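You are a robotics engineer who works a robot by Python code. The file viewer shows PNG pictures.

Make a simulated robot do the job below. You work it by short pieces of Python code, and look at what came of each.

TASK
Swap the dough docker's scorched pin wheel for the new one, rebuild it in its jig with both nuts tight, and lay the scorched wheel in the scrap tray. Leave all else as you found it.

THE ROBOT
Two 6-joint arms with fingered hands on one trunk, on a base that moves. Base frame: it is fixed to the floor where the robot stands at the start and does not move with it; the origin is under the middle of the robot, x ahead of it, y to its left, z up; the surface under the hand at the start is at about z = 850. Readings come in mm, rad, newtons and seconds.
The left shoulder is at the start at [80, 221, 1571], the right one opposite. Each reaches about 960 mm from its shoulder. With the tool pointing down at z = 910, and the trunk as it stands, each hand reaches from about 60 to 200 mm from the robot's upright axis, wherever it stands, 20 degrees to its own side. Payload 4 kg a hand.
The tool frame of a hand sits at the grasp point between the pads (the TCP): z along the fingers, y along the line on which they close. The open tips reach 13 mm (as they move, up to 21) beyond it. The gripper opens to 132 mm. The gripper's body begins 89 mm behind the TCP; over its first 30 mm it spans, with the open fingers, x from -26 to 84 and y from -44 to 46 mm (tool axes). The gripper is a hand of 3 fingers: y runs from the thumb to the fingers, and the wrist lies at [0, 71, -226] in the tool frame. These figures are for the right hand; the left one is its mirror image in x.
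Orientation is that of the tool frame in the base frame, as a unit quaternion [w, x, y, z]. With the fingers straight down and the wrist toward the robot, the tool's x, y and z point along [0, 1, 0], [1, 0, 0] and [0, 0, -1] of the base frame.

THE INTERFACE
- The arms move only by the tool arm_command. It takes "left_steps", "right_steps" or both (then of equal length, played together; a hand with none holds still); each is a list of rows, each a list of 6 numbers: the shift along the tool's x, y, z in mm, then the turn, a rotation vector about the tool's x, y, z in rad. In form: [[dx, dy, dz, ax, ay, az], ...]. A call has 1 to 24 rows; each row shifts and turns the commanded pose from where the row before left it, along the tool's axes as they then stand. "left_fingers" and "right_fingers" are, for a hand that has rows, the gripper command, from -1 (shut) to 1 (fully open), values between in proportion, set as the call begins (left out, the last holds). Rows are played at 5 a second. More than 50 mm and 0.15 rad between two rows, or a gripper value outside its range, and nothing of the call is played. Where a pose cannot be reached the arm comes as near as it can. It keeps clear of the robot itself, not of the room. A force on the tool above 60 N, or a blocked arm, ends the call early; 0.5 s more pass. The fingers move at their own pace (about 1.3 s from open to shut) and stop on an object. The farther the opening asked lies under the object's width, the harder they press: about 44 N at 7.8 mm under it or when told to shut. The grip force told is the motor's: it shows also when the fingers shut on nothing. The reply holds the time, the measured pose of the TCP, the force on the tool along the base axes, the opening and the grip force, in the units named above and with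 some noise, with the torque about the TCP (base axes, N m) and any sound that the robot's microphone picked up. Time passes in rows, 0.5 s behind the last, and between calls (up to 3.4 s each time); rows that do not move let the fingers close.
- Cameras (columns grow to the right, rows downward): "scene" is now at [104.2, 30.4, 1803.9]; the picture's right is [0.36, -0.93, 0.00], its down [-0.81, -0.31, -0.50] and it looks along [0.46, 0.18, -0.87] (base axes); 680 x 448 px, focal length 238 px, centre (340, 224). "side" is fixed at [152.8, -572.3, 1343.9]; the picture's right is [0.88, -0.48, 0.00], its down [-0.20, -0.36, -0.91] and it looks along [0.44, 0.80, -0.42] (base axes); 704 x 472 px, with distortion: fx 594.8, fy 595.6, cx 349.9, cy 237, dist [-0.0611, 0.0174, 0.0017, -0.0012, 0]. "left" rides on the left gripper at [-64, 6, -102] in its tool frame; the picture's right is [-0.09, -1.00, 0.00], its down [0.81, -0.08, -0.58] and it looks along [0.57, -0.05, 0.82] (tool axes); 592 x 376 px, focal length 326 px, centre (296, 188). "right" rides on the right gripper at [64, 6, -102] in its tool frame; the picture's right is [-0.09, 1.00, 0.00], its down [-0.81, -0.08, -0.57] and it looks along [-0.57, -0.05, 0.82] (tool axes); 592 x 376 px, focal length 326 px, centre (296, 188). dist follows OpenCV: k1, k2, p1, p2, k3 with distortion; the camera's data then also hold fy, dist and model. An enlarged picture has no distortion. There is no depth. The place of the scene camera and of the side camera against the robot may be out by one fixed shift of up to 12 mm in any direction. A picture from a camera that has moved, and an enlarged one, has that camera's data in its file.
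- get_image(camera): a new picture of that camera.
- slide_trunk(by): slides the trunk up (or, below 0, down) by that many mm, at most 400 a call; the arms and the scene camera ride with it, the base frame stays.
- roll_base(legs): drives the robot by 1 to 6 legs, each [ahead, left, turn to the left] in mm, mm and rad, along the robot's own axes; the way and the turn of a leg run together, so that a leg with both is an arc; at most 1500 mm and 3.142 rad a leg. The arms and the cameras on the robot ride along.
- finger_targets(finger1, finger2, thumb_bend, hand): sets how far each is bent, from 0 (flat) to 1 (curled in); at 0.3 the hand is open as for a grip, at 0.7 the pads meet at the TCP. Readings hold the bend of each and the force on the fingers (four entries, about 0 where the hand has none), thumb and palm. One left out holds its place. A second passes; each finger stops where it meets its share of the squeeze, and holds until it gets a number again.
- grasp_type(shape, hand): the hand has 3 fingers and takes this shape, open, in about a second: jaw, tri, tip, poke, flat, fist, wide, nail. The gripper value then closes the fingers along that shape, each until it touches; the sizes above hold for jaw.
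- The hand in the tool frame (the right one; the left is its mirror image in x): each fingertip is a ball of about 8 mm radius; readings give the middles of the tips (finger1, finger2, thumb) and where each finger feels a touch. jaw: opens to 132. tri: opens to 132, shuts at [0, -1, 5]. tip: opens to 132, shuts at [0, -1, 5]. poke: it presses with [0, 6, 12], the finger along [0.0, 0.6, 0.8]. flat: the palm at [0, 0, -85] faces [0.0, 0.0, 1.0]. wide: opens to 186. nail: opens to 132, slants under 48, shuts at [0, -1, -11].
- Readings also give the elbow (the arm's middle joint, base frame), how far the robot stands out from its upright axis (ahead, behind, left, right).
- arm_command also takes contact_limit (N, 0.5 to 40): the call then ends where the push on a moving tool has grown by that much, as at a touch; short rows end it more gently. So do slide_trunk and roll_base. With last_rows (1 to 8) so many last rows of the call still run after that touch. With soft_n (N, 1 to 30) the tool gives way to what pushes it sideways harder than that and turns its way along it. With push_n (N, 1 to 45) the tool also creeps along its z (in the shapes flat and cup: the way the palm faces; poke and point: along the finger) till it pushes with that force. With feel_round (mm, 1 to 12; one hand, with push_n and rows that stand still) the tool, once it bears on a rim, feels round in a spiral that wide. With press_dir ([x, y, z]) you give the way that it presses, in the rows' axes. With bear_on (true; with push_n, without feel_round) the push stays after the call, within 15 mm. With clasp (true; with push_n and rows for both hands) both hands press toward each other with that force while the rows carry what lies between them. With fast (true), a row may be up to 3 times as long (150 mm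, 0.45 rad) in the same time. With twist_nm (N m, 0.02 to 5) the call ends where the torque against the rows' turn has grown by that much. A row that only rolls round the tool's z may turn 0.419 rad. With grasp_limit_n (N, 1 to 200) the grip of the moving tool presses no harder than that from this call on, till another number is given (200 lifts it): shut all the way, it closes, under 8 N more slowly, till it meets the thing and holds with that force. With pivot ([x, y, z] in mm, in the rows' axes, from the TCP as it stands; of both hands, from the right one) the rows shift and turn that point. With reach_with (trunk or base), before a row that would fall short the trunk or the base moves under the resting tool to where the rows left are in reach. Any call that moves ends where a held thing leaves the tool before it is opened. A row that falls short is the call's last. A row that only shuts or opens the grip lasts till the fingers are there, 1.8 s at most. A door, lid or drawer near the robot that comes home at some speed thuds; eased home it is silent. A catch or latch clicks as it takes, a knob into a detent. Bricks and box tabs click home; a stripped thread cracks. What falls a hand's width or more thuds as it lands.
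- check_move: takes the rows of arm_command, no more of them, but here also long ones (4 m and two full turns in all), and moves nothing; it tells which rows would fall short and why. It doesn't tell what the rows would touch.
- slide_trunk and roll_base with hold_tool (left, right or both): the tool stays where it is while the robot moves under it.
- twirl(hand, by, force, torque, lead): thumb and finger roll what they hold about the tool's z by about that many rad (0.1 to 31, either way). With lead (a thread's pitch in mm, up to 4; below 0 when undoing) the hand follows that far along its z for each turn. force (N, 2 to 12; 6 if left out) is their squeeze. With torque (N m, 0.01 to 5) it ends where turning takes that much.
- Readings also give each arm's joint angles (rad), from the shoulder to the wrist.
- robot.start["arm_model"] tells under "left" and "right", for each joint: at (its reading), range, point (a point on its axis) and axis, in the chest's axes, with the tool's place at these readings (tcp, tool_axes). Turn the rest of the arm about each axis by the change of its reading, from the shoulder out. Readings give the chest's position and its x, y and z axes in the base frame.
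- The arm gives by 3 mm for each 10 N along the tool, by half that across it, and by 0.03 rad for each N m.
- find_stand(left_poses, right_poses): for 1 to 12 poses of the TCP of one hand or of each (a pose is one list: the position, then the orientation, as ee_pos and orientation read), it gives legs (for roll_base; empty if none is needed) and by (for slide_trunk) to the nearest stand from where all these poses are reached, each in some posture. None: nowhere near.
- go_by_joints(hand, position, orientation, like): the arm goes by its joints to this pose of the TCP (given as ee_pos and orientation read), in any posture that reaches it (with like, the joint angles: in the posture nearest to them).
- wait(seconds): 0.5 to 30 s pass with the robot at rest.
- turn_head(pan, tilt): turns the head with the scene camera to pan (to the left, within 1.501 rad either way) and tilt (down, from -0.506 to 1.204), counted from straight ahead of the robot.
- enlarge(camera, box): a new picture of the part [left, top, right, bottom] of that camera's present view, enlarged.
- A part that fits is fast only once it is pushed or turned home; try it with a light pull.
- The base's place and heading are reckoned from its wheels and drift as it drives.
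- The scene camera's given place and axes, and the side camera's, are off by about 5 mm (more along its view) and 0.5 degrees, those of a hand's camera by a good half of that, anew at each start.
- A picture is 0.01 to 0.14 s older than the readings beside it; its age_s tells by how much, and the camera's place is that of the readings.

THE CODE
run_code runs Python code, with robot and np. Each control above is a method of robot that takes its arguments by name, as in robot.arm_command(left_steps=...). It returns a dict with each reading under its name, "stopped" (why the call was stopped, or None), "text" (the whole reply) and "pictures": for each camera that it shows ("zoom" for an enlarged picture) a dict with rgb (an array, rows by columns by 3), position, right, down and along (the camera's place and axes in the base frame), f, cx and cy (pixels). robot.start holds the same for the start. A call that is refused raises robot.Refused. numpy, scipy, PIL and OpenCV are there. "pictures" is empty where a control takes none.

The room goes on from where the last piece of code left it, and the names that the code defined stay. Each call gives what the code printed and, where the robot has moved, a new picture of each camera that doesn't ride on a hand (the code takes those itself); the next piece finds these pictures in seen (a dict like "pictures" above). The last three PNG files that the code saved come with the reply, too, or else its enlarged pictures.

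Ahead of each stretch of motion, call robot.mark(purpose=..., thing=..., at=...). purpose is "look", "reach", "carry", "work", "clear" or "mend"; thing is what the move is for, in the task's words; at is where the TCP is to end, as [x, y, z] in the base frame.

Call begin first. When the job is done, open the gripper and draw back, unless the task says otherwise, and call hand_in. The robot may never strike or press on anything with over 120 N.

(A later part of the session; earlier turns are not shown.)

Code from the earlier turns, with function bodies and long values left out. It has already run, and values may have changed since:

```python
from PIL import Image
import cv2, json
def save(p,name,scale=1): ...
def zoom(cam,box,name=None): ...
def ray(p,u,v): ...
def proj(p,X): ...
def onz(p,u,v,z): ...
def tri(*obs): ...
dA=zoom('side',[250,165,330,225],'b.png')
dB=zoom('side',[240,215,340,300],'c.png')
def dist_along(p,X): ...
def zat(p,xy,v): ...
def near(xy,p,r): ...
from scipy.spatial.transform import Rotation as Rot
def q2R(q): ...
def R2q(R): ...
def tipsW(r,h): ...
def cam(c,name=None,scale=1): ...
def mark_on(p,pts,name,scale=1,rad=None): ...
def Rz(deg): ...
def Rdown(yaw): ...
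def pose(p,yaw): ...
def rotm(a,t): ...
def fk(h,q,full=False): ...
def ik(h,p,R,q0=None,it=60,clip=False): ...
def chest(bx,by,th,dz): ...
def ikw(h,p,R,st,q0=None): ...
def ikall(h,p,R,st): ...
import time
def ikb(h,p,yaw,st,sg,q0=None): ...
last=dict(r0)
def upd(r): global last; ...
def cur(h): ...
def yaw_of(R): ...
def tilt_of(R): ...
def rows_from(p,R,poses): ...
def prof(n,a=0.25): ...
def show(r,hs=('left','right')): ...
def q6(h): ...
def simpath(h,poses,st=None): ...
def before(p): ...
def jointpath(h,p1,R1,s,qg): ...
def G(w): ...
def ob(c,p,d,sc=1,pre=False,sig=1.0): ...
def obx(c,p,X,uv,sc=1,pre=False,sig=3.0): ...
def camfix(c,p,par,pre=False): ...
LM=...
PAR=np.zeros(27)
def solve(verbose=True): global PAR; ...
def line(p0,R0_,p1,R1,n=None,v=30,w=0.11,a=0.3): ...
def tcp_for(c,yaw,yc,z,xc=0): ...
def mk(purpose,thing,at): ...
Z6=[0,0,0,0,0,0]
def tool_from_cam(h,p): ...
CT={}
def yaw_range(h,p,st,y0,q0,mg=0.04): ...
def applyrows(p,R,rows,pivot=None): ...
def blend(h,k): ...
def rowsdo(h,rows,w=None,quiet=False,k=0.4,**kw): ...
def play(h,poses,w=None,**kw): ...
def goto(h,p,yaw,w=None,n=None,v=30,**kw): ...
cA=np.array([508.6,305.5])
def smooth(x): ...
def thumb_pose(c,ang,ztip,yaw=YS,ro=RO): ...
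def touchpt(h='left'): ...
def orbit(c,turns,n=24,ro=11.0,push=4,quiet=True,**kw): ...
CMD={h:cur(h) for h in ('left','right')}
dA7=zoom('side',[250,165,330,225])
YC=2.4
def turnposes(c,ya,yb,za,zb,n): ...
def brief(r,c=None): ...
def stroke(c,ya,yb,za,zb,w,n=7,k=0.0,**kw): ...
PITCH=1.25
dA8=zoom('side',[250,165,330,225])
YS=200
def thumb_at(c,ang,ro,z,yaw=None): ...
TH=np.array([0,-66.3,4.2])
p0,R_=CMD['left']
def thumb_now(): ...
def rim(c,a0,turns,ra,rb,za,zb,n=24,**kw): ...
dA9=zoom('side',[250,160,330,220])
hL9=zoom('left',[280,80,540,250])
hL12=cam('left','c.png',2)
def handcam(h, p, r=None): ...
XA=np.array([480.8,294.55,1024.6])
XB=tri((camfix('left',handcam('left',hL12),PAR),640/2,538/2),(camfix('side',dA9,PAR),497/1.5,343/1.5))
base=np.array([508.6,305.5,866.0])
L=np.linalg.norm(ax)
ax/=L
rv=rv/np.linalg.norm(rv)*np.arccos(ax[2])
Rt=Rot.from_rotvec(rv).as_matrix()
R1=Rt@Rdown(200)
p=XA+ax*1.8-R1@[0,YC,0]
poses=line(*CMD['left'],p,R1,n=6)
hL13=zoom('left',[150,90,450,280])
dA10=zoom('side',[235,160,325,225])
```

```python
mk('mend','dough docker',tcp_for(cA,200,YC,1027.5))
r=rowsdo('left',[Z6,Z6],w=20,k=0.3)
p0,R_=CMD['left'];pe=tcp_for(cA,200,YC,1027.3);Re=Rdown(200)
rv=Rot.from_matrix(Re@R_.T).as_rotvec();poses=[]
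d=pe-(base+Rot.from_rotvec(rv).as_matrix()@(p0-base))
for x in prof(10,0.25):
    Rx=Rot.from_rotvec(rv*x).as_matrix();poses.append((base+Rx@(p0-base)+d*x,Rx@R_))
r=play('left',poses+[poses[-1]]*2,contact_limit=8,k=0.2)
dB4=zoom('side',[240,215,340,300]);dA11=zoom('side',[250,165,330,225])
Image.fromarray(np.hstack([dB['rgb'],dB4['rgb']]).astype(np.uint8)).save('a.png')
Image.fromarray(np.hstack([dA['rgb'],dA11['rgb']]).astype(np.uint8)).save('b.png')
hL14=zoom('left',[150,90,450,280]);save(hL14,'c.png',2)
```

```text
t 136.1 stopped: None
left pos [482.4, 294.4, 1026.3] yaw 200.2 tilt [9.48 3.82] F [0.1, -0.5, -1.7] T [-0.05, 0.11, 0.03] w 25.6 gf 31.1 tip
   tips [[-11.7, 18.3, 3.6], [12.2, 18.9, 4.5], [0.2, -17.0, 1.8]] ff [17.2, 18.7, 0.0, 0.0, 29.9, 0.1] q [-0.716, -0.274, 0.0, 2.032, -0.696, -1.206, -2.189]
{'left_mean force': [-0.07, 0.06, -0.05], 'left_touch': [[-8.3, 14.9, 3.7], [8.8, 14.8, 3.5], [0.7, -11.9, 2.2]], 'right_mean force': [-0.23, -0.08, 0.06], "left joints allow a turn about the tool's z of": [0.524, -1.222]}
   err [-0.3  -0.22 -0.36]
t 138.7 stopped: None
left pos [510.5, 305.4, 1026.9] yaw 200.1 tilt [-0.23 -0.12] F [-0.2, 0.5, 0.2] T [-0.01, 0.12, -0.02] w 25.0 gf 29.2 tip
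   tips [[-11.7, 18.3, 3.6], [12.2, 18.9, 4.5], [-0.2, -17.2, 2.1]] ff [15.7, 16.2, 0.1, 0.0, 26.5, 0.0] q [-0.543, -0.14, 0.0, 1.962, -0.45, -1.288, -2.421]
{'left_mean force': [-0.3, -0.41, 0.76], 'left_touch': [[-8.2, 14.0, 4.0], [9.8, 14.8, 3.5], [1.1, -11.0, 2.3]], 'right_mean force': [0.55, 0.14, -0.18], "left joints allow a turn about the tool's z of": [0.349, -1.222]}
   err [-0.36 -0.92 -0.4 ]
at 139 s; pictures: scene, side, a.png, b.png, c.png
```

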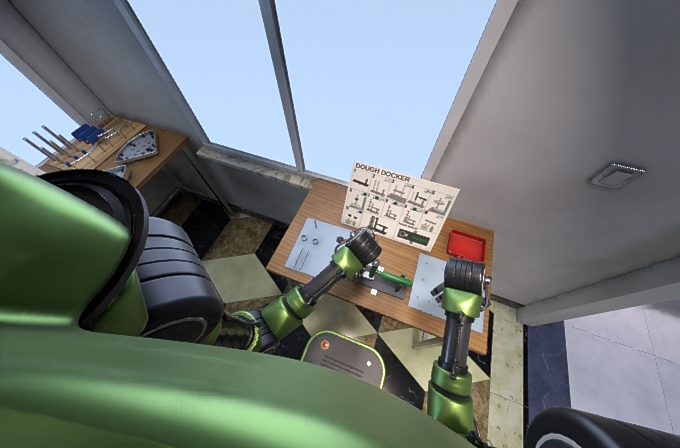

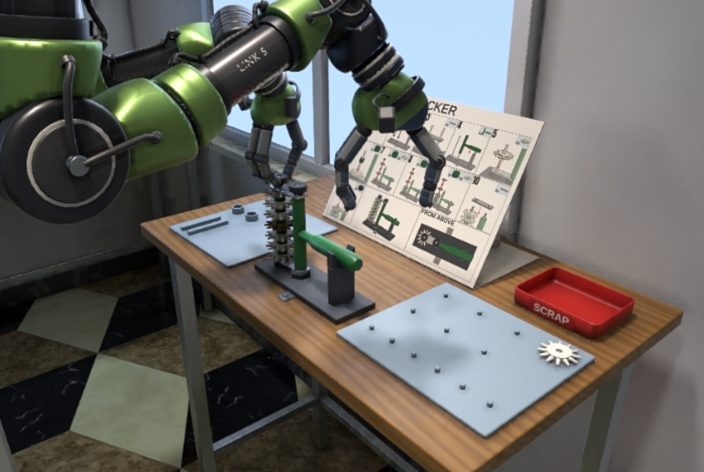

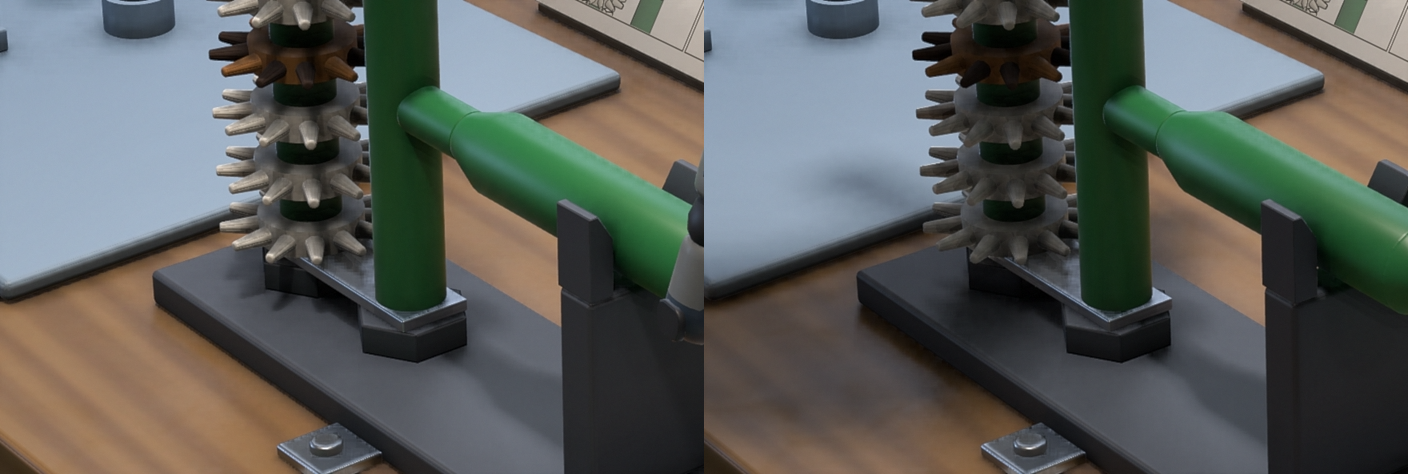

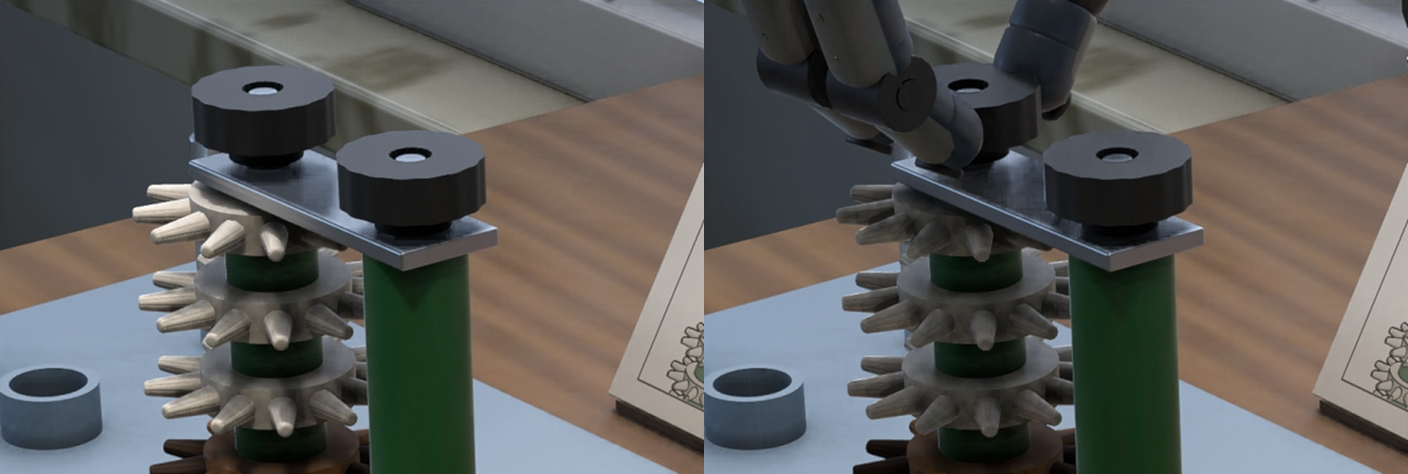

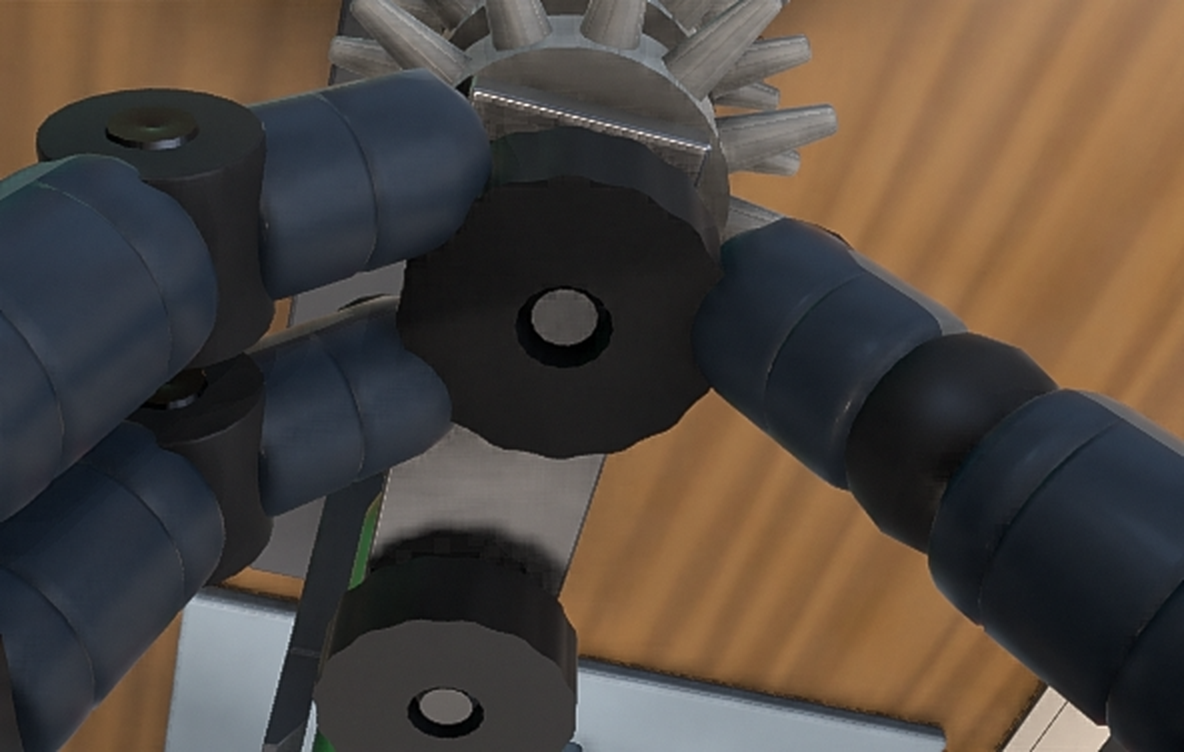

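```python
NBOX=[250,155,330,215]
def nut_top(c,p=None):
    # height of a nut's top from the far rim's edge in the side picture
    p=zoom('side',NBOX) if p is None else p
    q=camfix('side',p,PAR);d=c-q['position'][:2];far=c+15*d/np.linalg.norm(d)
    u=int(round(proj(q,np.r_[far,1030])[0]));g=cv2.GaussianBlur(p['rgb'].astype(np.float32).mean(2),(0,0),1.0)
    zs=np.arange(1020,1050,0.05);vs=proj(q,np.array([[far[0],far[1],z] for z in zs]))[:,1]
    col=g[:,u-8:u+9].mean(1);return p,q,u,zs,vs,col
def hole_px(p,guess,rad=45):
    g=cv2.GaussianBlur(p['rgb'].astype(np.float32).mean(2),(0,0),1.2)
    u,v=int(guess[0]),int(guess[1]);sub=g[v-22:v+23,u-rad:u+rad+1];return sub
def nut_z(c,zguess,ret=False):
    p,q,u,zs,vs,col=nut_top(c)
    v0=np.interp(zguess,zs,vs);lo,hi=int(v0-14),int(v0+14)
    dcol=np.diff(col);k=lo+np.argmin(dcol[lo:hi]);w=np.minimum(dcol[k-2:k+3],0);v=(w*(np.arange(k-2,k+3)+1)).sum()/w.sum()
    z=float(np.interp(-v,-vs,zs))
    return (z,p) if ret else z
mk('work','thumb nut on the wheel axle',tcp_for(cA,264,YC,1030))
zn=1027.6
def stroke(c,ya,yb,za,zb,w,n=7,k=0.0,pre=True,quiet=False,**kw):
    rows=([Z6] if pre else [])+rows_from(*CMD['left'],turnposes(c,ya,yb,za,zb,n))
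    r=rowsdo('left',rows,w=w,quiet=True,k=k,fast=True,**kw)
    if not quiet: brief(r,c)
    return r
r=stroke(cA,200,264,zn,zn+0.2,None,n=6,pre=False);zn+=0.3
r=stroke(cA,264,179,zn,zn,40,k=0.25)
print('nut top',nut_z(cA,1027.8))
def okay(r): return r['stopped'] is None and np.linalg.norm(r['left_ft_force'])<8 and abs(r['left_fingertips'][0][1]-r['left_fingertips'][1][1])<7
t0=time.time()
for i in range(5):
    dz=PITCH*85/360
    r=stroke(cA,179,264,zn,zn+dz,21);zn+=dz
    if not okay(r): break
    r=stroke(cA,264,179,zn,zn,40,k=0.25)
    z,pp=nut_z(cA,zn-0.3,True);print('   nut top %.2f hand %.2f'%(z,zn))
    if not okay(r): break
print('wall',time.time()-t0)
save(pp,'b.png',1.5);save(zoom('left',[150,90,450,280]),'a.png',2)
```

```text
140.4  ctr [  -0.46    0.71 1027.9 ] yaw 264 F [0.2, -1.1, 0.1] Tz -0.07 w 24.8 g 27.3 y [18.3, 18.9, -17.2]
143.4  ctr [   0.4    -0.65 1026.59] yaw 179 F [0.4, 1.6, 0.2] Tz -0.02 w 39.8 g 0.0 y [27.9, 27.4, -29.1]
nut top 1028.7818230672642
147.0  ctr [  -0.06   -1.19 1028.1 ] yaw 264 F [-1.2, -1.1, -2.4] Tz -0.05 w 25.7 g 25.5 y [18.4, 18.0, -18.1]
150.9  ctr [  -1.8    -0.25 1028.4 ] yaw 179 F [-0.5, -0.6, 0.0] Tz 0.02 w 39.4 g 0.1 y [26.7, 27.9, -28.5]
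   nut top 1028.78 hand 1028.20
154.0  ctr [  -0.25   -0.19 1028.09] yaw 264 F [0.3, 0.0, 0.2] Tz -0.04 w 23.2 g 8.9 y [17.9, 19.5, -18.7]
157.0  ctr [  -0.1    -0.05 1029.39] yaw 179 F [0.2, 0.6, -0.4] Tz -0.01 w 40.3 g 0.1 y [27.5, 27.7, -29.1]
   nut top 1028.78 hand 1028.49
159.8  ctr [  -0.04   -1.19 1028.3 ] yaw 264 F [0.7, 0.0, 0.4] Tz -0.01 w 24.0 g 18.9 y [15.7, 19.9, -19.3]
162.8  ctr [   0.4    -1.16 1029.  ] yaw 179 F [0.2, 0.3, 0.4] Tz 0.05 w 39.9 g 0.2 y [28.5, 27.7, -28.7]
   nut top 1028.79 hand 1028.79
165.6  ctr [  -0.34    0.51 1030.2 ] yaw 264 F [-0.5, -0.1, -0.6] Tz -0.03 w 22.0 g 6.8 y [18.7, 20.1, -18.7]
168.6  ctr [  -0.1     1.13 1028.5 ] yaw 179 F [-0.4, 0.7, 0.4] Tz 0.0 w 39.6 g 0.0 y [27.4, 28.0, -29.1]
   nut top 1028.80 hand 1029.08
171.4  ctr [   0.06   -0.39 1029.2 ] yaw 264 F [-0.7, -0.1, -3.2] Tz -0.09 w 23.4 g 13.6 y [18.7, 20.0, -18.9]
174.4  ctr [  -1.8     0.14 1030.11] yaw 179 F [0.9, 0.1, 0.1] Tz 0.04 w 38.9 g 0.0 y [28.2, 27.5, -28.8]
   nut top 1028.67 hand 1029.38
wall 176.00088167190552
at 174 s; pictures: scene, side, b.png, a.png
```

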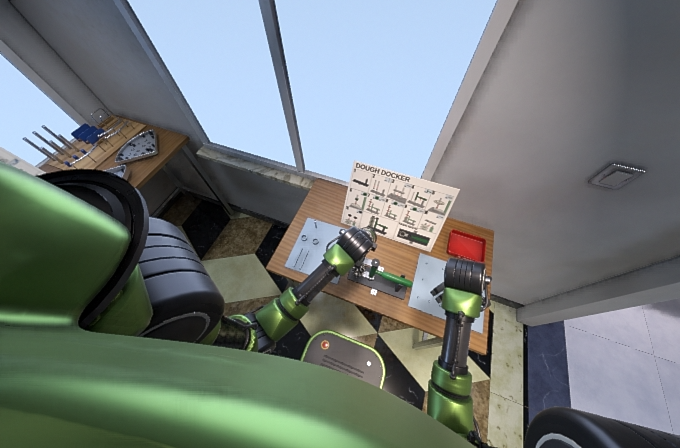

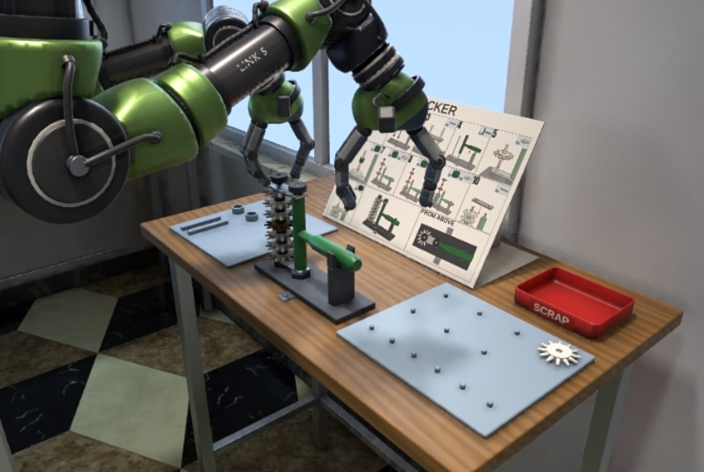

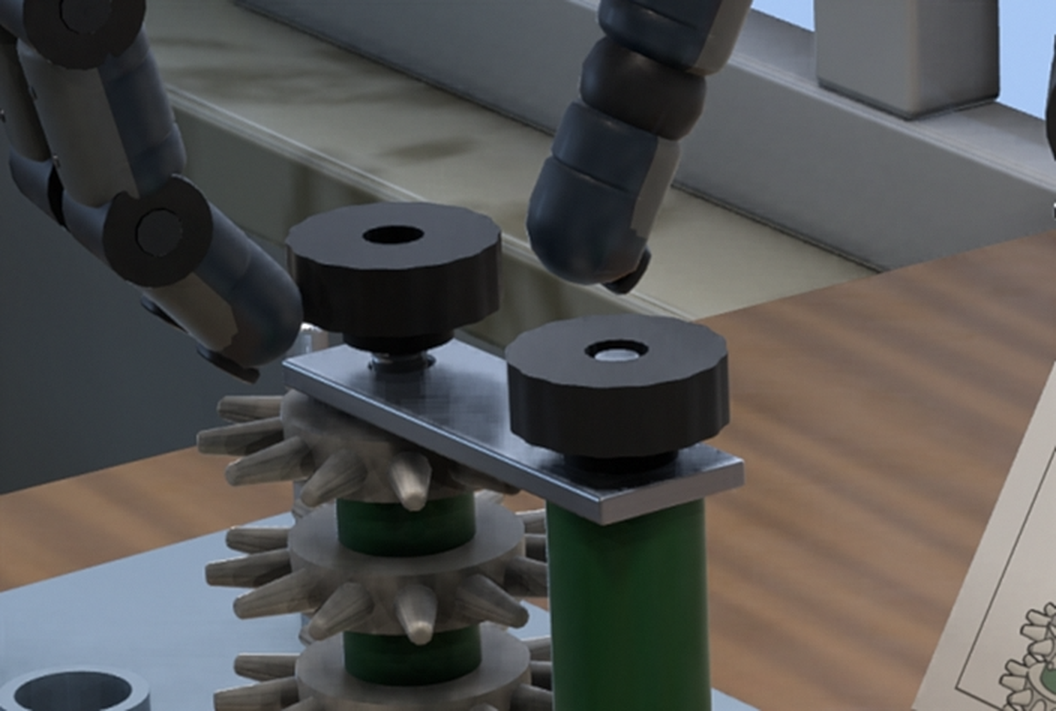

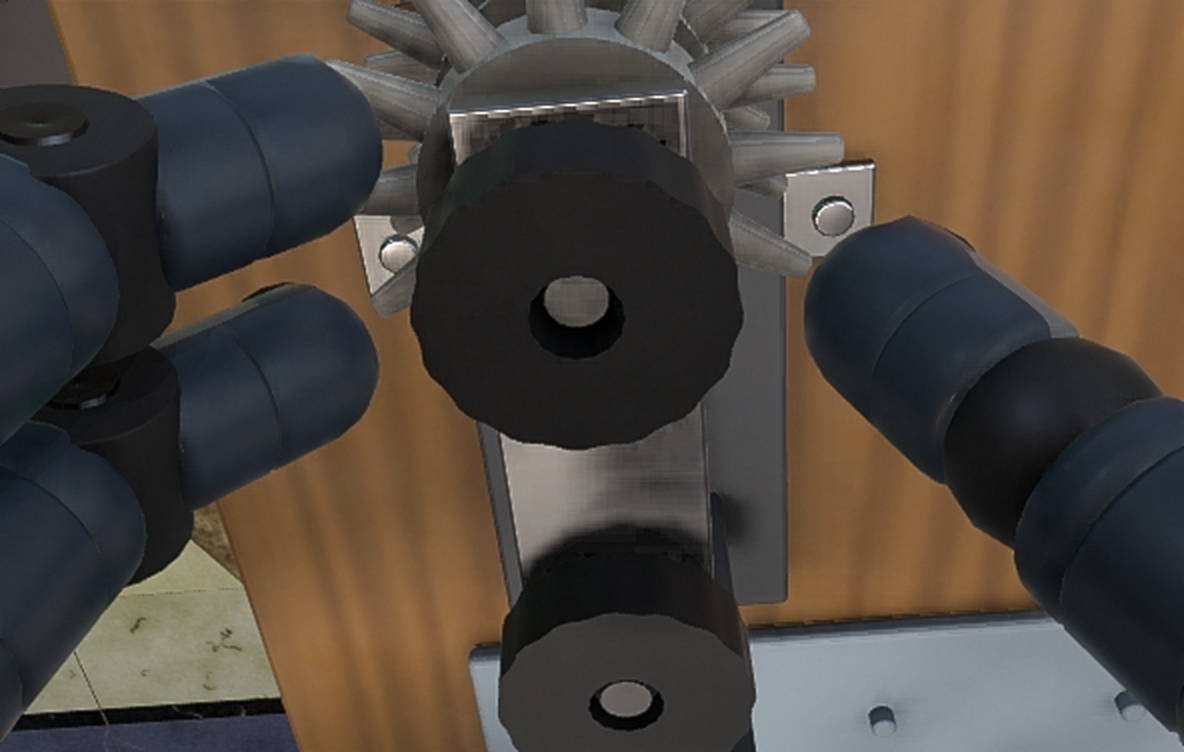

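```python
def nut_z(c,zguess,ret=False,p=None):
    p=zoom('side',NBOX) if p is None else p
    q=camfix('side',p,PAR);u,v=proj(q,np.r_[c,zguess]);u=int(u);v=int(v)
    g=cv2.GaussianBlur(p['rgb'].astype(np.float32).mean(2),(0,0),0.8)
    # ellipse-shaped dark hole on the lighter top face: match a template
    T=np.zeros((29,61),np.float32);cv2.ellipse(T,((30,14),(41,13),0),1,-1);T=-cv2.GaussianBlur(T,(0,0),0.8)
    sub=np.minimum(g[v-28:v+29,u-55:u+56],75);m=cv2.matchTemplate(sub,T,cv2.TM_CCOEFF_NORMED)
    j,i=np.unravel_index(m.argmax(),m.shape)
    dj=0 if j in (0,m.shape[0]-1) else 0.5*(m[j-1,i]-m[j+1,i])/(m[j-1,i]-2*m[j,i]+m[j+1,i])
    vv=v-28+j+14+dj+0.5;uu=u-55+i+30+0.5
    zs=np.arange(1015,1055,0.05);P=proj(q,np.array([[c[0],c[1],z] for z in zs]));k=np.argmin(abs(P[:,1]-vv))
    out=(float(zs[k]),float((uu-P[k,0])*0.214),float(m.max()))
    return (out,p) if ret else out
print(nut_z(cA,1028.7,p=pp),nut_z(cA,1026.3,p=dA))
def undo(c,ya,yb,nst,z,zstop,lead=0.8):
    global pp
    t0=time.time()
    for i in range(nst):
        zh=z+0.7
        r=stroke(c,ya,yb,zh,zh+lead*(yb-ya)/360,20.5,pre=False)
        if not okay(r): print('CHECK');return z
        r=stroke(c,yb,ya,zh+0.2,zh+0.3,40,k=0.25,pre=False,quiet=True)
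        (zm,du,sc),pp=nut_z(c,z+0.3,True);print('   nut top %.2f side %.1f score %.2f'%(zm,du,sc))
        if not okay(r) or sc<0.6 or abs(du)>2.5 or abs(zm-z-0.3)>1.2: print('CHECK');return z
        z=zm
        if z>zstop: break
    print('wall',time.time()-t0);return z
zA=nut_z(cA,1028.7,p=pp)[0]
mk('work','thumb nut on the wheel axle',tcp_for(cA,264,YC,zA+3))
zA=undo(cA,179,264,8,zA,1037)
save(pp,'b.png',1.5)
```

```text
(1028.4499999999878, 0.36272932554055043, 0.9535753130912781) (1026.2999999999897, 0.2698268443999998, 0.669871985912323)
176.2  ctr [   0.35    0.51 1028.9 ] yaw 264 F [-0.5, -0.8, 0.3] Tz -0.03 w 24.1 g 19.4 y [18.3, 19.5, -18.4]
   nut top 1028.70 side 0.4 score 0.95
180.8  ctr [   0.25   -0.49 1029.61] yaw 264 F [-0.6, -0.1, -2.0] Tz -0.02 w 24.8 g 17.1 y [18.1, 18.6, -18.8]
   nut top 1028.85 side 0.4 score 0.95
185.9  ctr [  -0.45   -1.39 1029.  ] yaw 264 F [0.5, -0.6, -1.3] Tz -0.03 w 24.7 g 23.8 y [17.6, 19.5, -17.4]
   nut top 1029.00 side 0.4 score 0.95
190.3  ctr [  -1.04   -0.49 1028.8 ] yaw 264 F [-0.1, -0.4, -0.9] Tz -0.02 w 25.3 g 28.1 y [18.3, 20.7, -17.5]
   nut top 1029.20 side 0.2 score 0.95
194.8  ctr [  -0.34   -1.19 1029.2 ] yaw 264 F [0.6, -0.4, -1.0] Tz -0.03 w 25.8 g 20.3 y [18.7, 20.1, -17.0]
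   nut top 1029.30 side 0.2 score 0.95
199.2  ctr [  -0.74   -0.29 1028.71] yaw 264 F [1.0, -0.6, -0.5] Tz -0.05 w 22.8 g 13.1 y [17.9, 19.4, -19.0]
   nut top 1029.60 side 0.4 score 0.95
203.6  ctr [  -0.25   -0.49 1029.2 ] yaw 264 F [0.0, -0.4, -1.3] Tz -0.03 w 24.6 g 16.1 y [15.7, 19.5, -18.1]
   nut top 1029.75 side 0.4 score 0.95
208.7  ctr [  -1.75   -0.39 1029.11] yaw 264 F [0.3, -0.5, -0.4] Tz -0.01 w 24.4 g 23.0 y [17.4, 20.0, -18.3]
   nut top 1029.90 side 0.2 score 0.95
wall 184.1168520450592
at 211 s; pictures: scene, side, b.png
```

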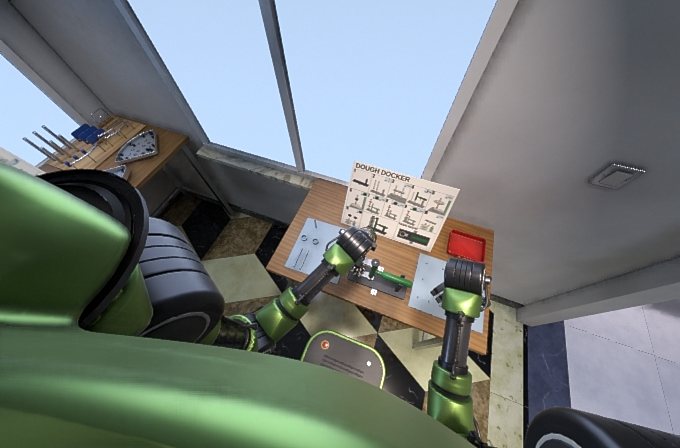

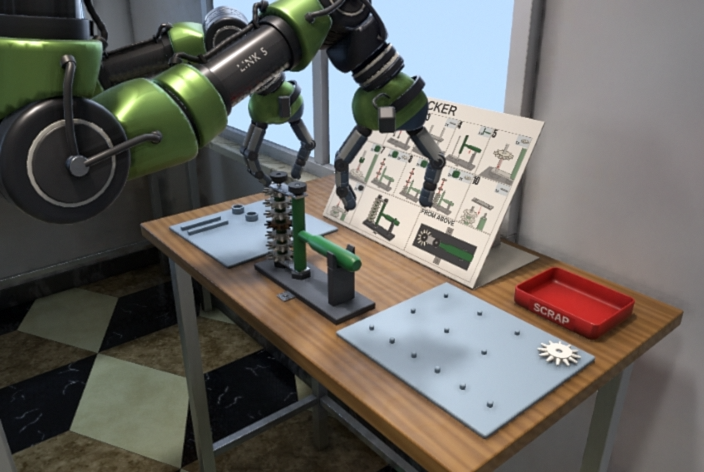

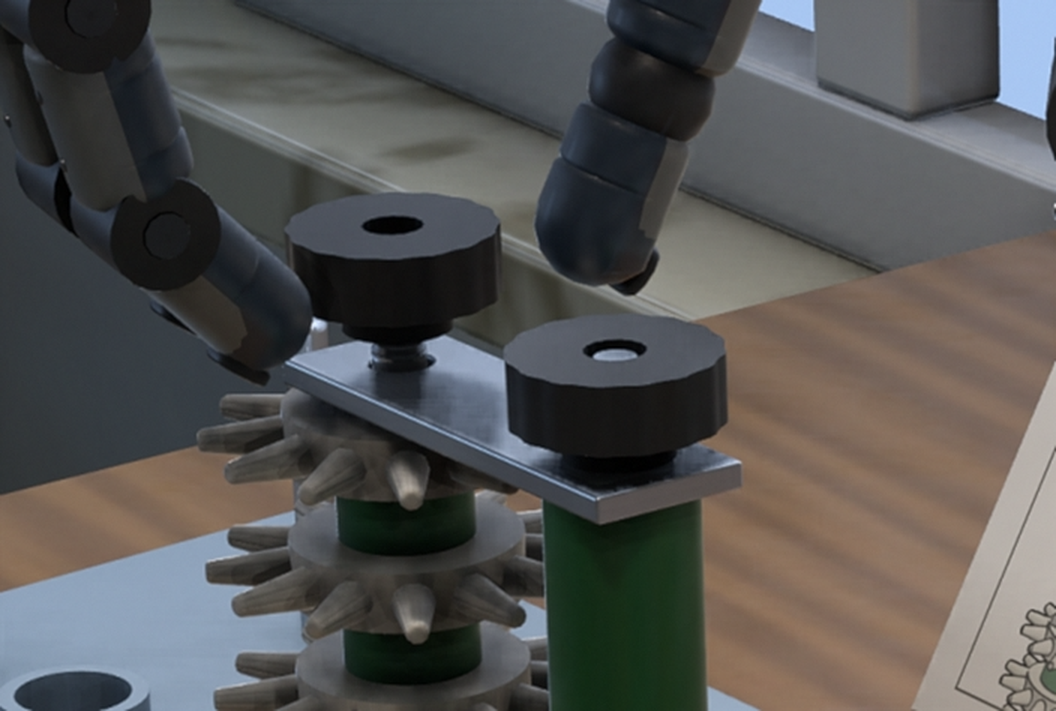

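```python
for nm,p_,zg in (('dA7',dA7,1026.6),('dA8',dA8,1027.5),('dA11',dA11,1027.3)): print(nm,nut_z(cA,zg,p=p_))
PICS=[]
def undo(c,ya,yb,nst,z,zstop,lead=0.8,preC=False,preO=False,n=7,wo=40,wc=20.5,pics=False):
    global pp
    t0=time.time()
    for i in range(nst):
        zh=z+1.0
        r=stroke(c,ya,yb,zh,zh+lead*(yb-ya)/360,wc,pre=preC,n=n)
        if pics: PICS.append(zoom('left',[230,130,360,240]))
        if not okay(r): print('CHECK');return z
        r=stroke(c,yb,ya,zh+0.2,zh+0.3,wo,k=0.25,pre=preO,quiet=True,n=n)
        if pics: PICS.append(zoom('left',[230,130,360,240]))
        (zm,du,sc),pp=nut_z(c,z+0.3,True);print('   nut top %.2f side %.1f score %.2f'%(zm,du,sc))
        if not okay(r) or sc<0.6 or abs(du)>2.5 or abs(zm-z-0.3)>1.2: print('CHECK');return z
        z=zm
        if z>zstop: break
    print('wall',time.time()-t0);return z
mk('work','thumb nut on the wheel axle',tcp_for(cA,264,YC,zA+2))
PICS.append(zoom('left',[230,130,360,240]))
zA=undo(cA,179,264,4,zA,1037,preC=True,preO=True,pics=True)
Image.fromarray(np.vstack([np.hstack([p['rgb'] for p in PICS[i:i+2]]) for i in (0,2,4)]).astype(np.uint8)).save('a.png')
```

```text
dA7 (1026.4499999999896, 0.49153509797621975, 0.7318562865257263)
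dA8 (1027.199999999989, 0.3160908781917219, 0.8995541930198669)
dA11 (1026.7999999999893, 0.7235247848149003, 0.8648998141288757)
215.0  ctr [  -0.85    0.61 1030.29] yaw 264 F [-1.3, 0.5, -0.5] Tz -0.01 w 23.8 g 14.1 y [19.4, 20.1, -18.1]
   nut top 1030.10 side 0.2 score 0.95
220.9  ctr [  -1.44    0.01 1031.11] yaw 264 F [0.7, -1.1, -0.4] Tz -0.05 w 24.2 g 21.3 y [17.5, 19.2, -18.5]
   nut top 1030.40 side 0.2 score 0.95
228.5  ctr [  -2.05   -0.39 1030.59] yaw 264 F [-1.5, -0.5, -2.3] Tz -0.02 w 23.5 g 12.1 y [18.2, 20.0, -17.8]
   nut top 1030.70 side 0.3 score 0.95
234.2  ctr [   0.16   -0.49 1031.8 ] yaw 264 F [0.0, 0.2, -1.2] Tz -0.04 w 25.0 g 25.9 y [17.6, 19.8, -17.2]
   nut top 1031.00 side 0.3 score 0.95
wall 158.10116600990295
at 238 s; pictures: scene, side, a.png
```

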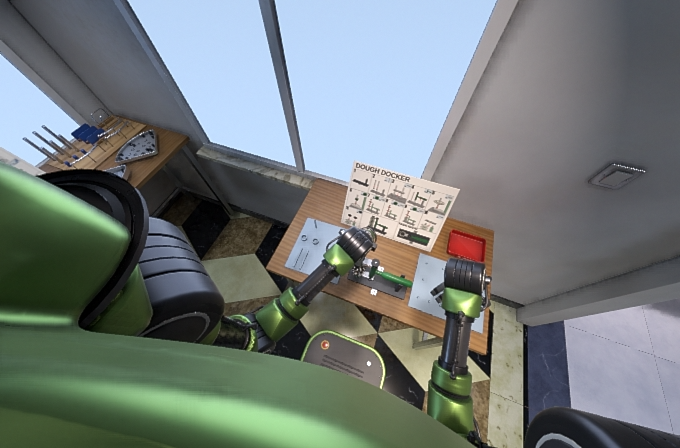

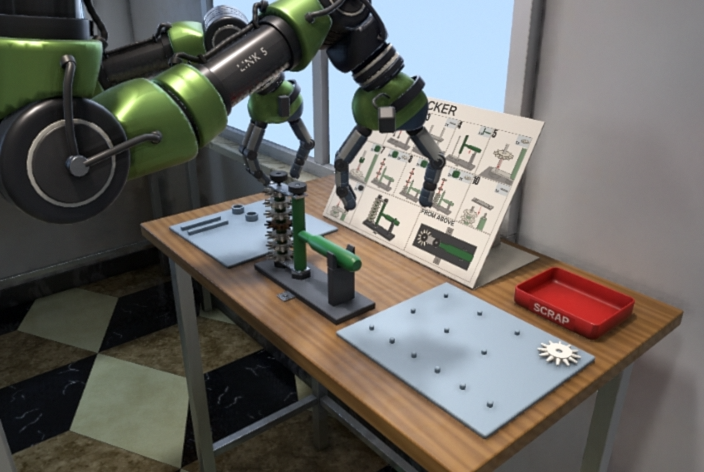

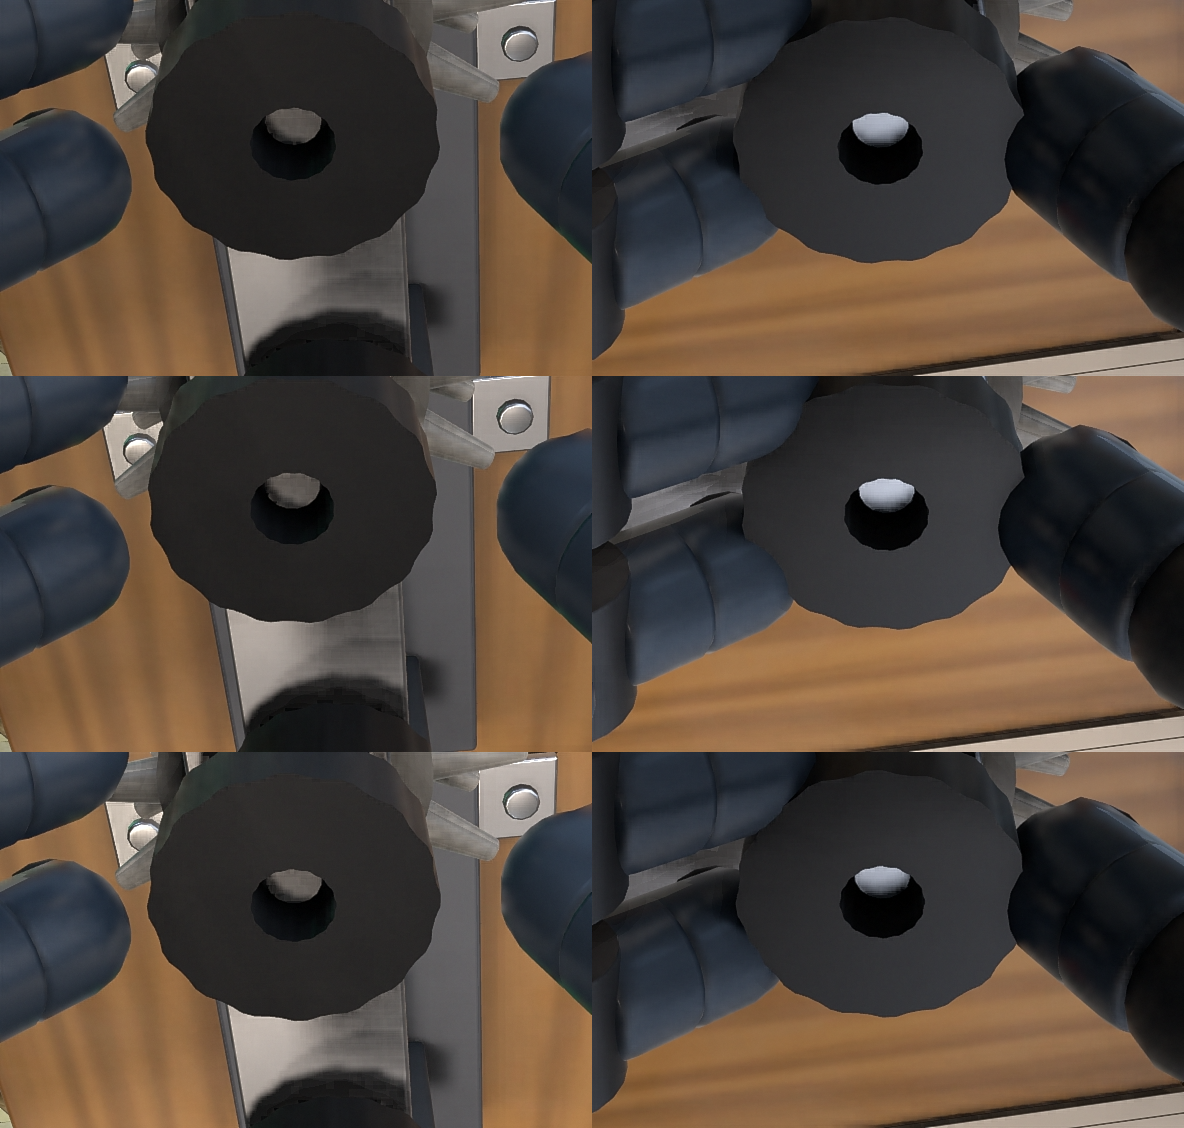

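```python
mk('work','thumb nut on the wheel axle',tcp_for(cA,264,YC,zA+3))
zA=undo(cA,178,265,8,zA,1037,preC=True,preO=False)
save(pp,'b.png',1.5)
```

```text
240.9  ctr [  -0.21   -1.19 1031.99] yaw 265 F [-0.6, -0.5, 1.0] Tz 0.05 w 24.2 g 14.3 y [16.3, 20.4, -19.1]
   nut top 1031.15 side 0.7 score 0.95
245.7  ctr [  -1.3    -0.49 1033.69] yaw 265 F [-0.1, 0.0, -0.8] Tz -0.03 w 24.1 g 19.2 y [19.6, 18.5, -18.7]
   nut top 1031.00 side 0.3 score 0.95
252.1  ctr [   0.39   -0.69 1032.11] yaw 265 F [0.8, -0.8, 1.7] Tz -0.04 w 22.3 g 12.1 y [13.2, 22.7, -17.2]
CHECK
at 252 s; pictures: scene, side, b.png
```

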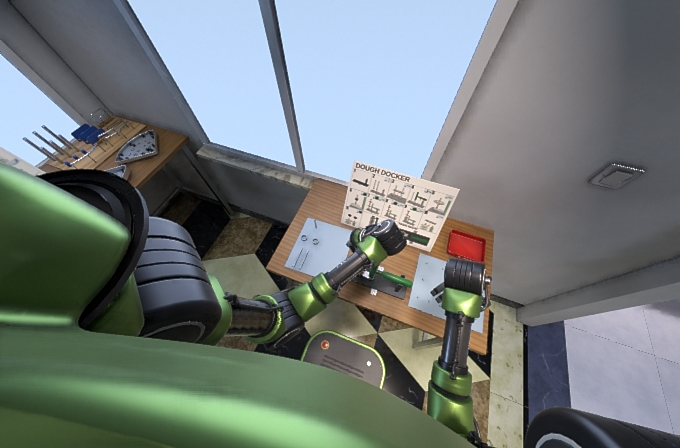

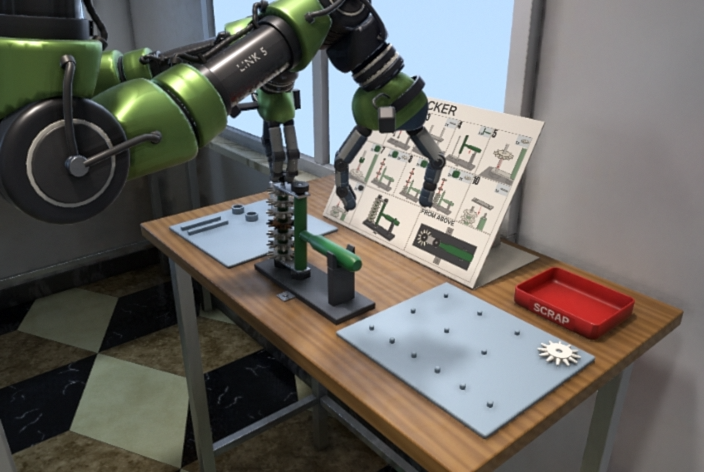

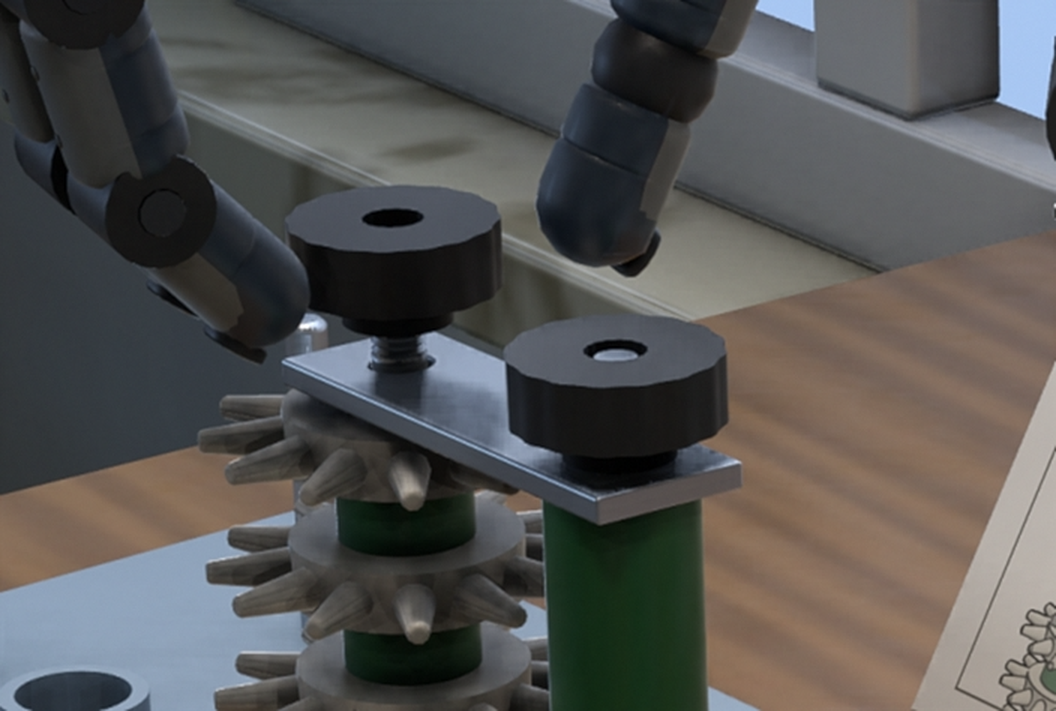

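```python
show(last,('left',))
save(zoom('left',[150,90,450,280]),'a.png',2);pq=zoom('side',NBOX);save(pq,'b.png',1.5)
```

```text
t 252.1 stopped: None
left pos [509.2, 307.2, 1032.1] yaw 265.0 tilt [ 0.1  -0.23] F [0.8, -0.8, 1.7] T [0.01, 0.01, -0.04] w 22.3 gf 12.1 tip
   tips [[-11.7, 13.2, 2.9], [11.8, 22.7, 5.7], [-0.6, -17.2, 2.8]] ff [1.0, 9.8, 0.0, 0.1, 9.2, 0.0] q [-0.595, 0.049, 0.0, 1.777, -0.721, -1.974, -1.485]
{'left_touch': [[-5.4, 11.4, 3.8], [10.1, 17.7, 4.5], [2.5, -10.8, 3.2]], "left joints allow a turn about the tool's z of": [1.571, 0.0]}
at 252 s; pictures: a.png, b.png
```

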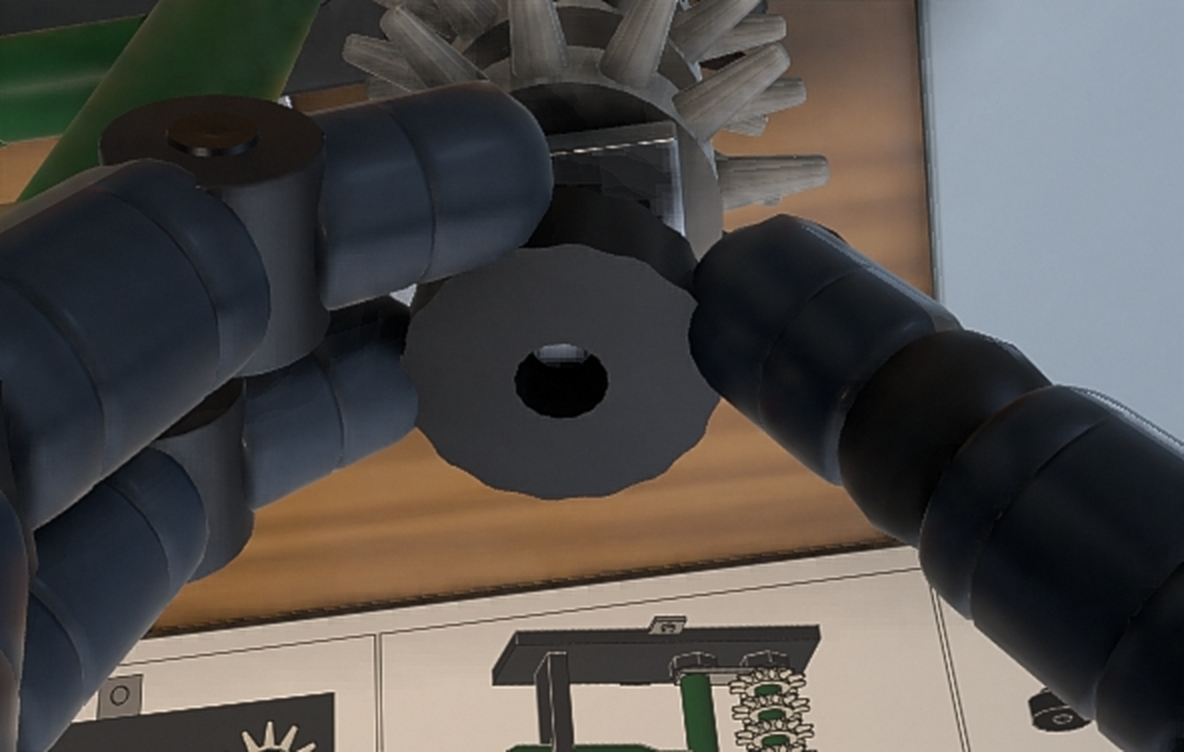

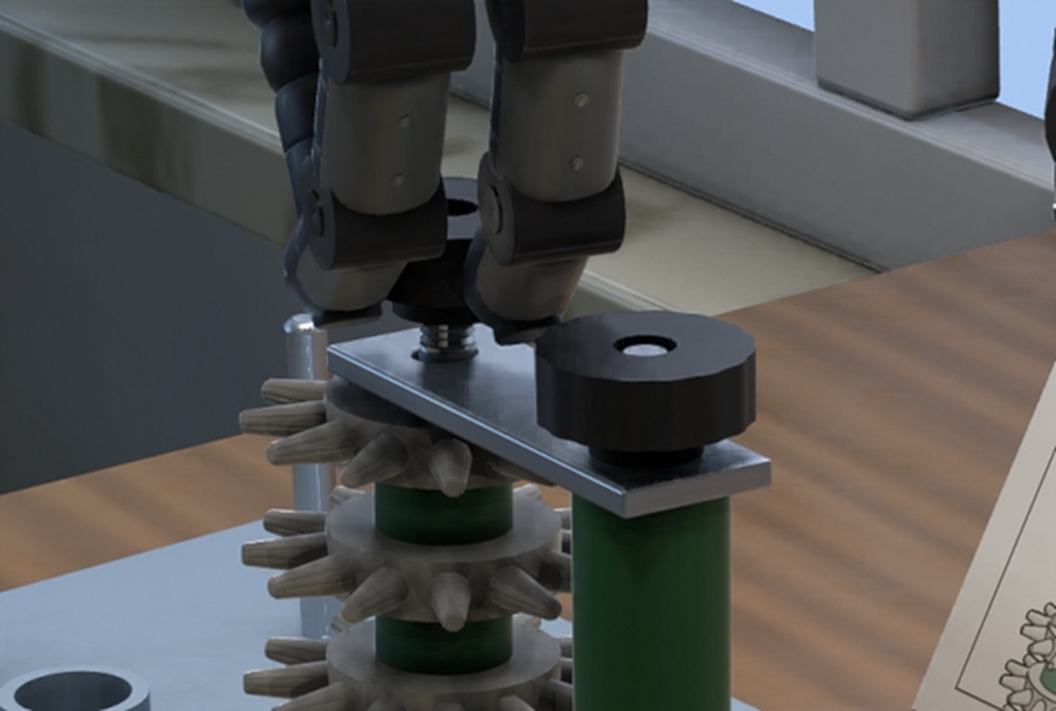

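```python
mk('mend','thumb nut on the wheel axle',tcp_for(cA,215,YC,1032))
p0,R_=CMD['left']
r=play('left',line(p0,R_,p0+[-5.3,1.0,-0.3],Rz(-2)@R_,n=3),k=0)
r=stroke(cA,263,215,1032,1032,42,n=5,k=0.25)
(zm,du,sc),pp=nut_z(cA,1031,True);print(zm,du,sc)
save(zoom('left',[150,90,450,280]),'a.png',2);save(pp,'b.png',1.5)
```

```text
t 253.4 stopped: None
left pos [504.2, 308.4, 1032.8] yaw 263.1 tilt [ 0.11 -0.01] F [-0.4, -0.7, 2.5] T [-0.01, -0.04, 0.0] w 22.0 gf 11.8 tip
   tips [[-12.1, 10.8, 3.6], [12.8, 20.9, 5.4], [-0.2, -17.7, 3.3]] ff [1.1, 9.8, 0.0, 0.1, 10.4, 0.0] q [-0.6, 0.031, 0.0, 1.796, -0.723, -1.958, -1.504]
{'left_touch': [[-5.3, 8.4, 2.7], [10.5, 15.1, 5.6], [1.8, -11.7, 2.7]], "left joints allow a turn about the tool's z of": [1.571, 0.0]}
   err [ 0.69 -0.49  0.91]
256.2  ctr [   0.94   -0.49 1030.81] yaw 215 F [-0.2, 0.7, 0.4] Tz -0.05 w 42.1 g 0.1 y [28.9, 29.1, -30.1]
1031.2499999999852 0.07883575604163229 0.6660301685333252
at 256 s; pictures: scene, side, a.png, b.png
```

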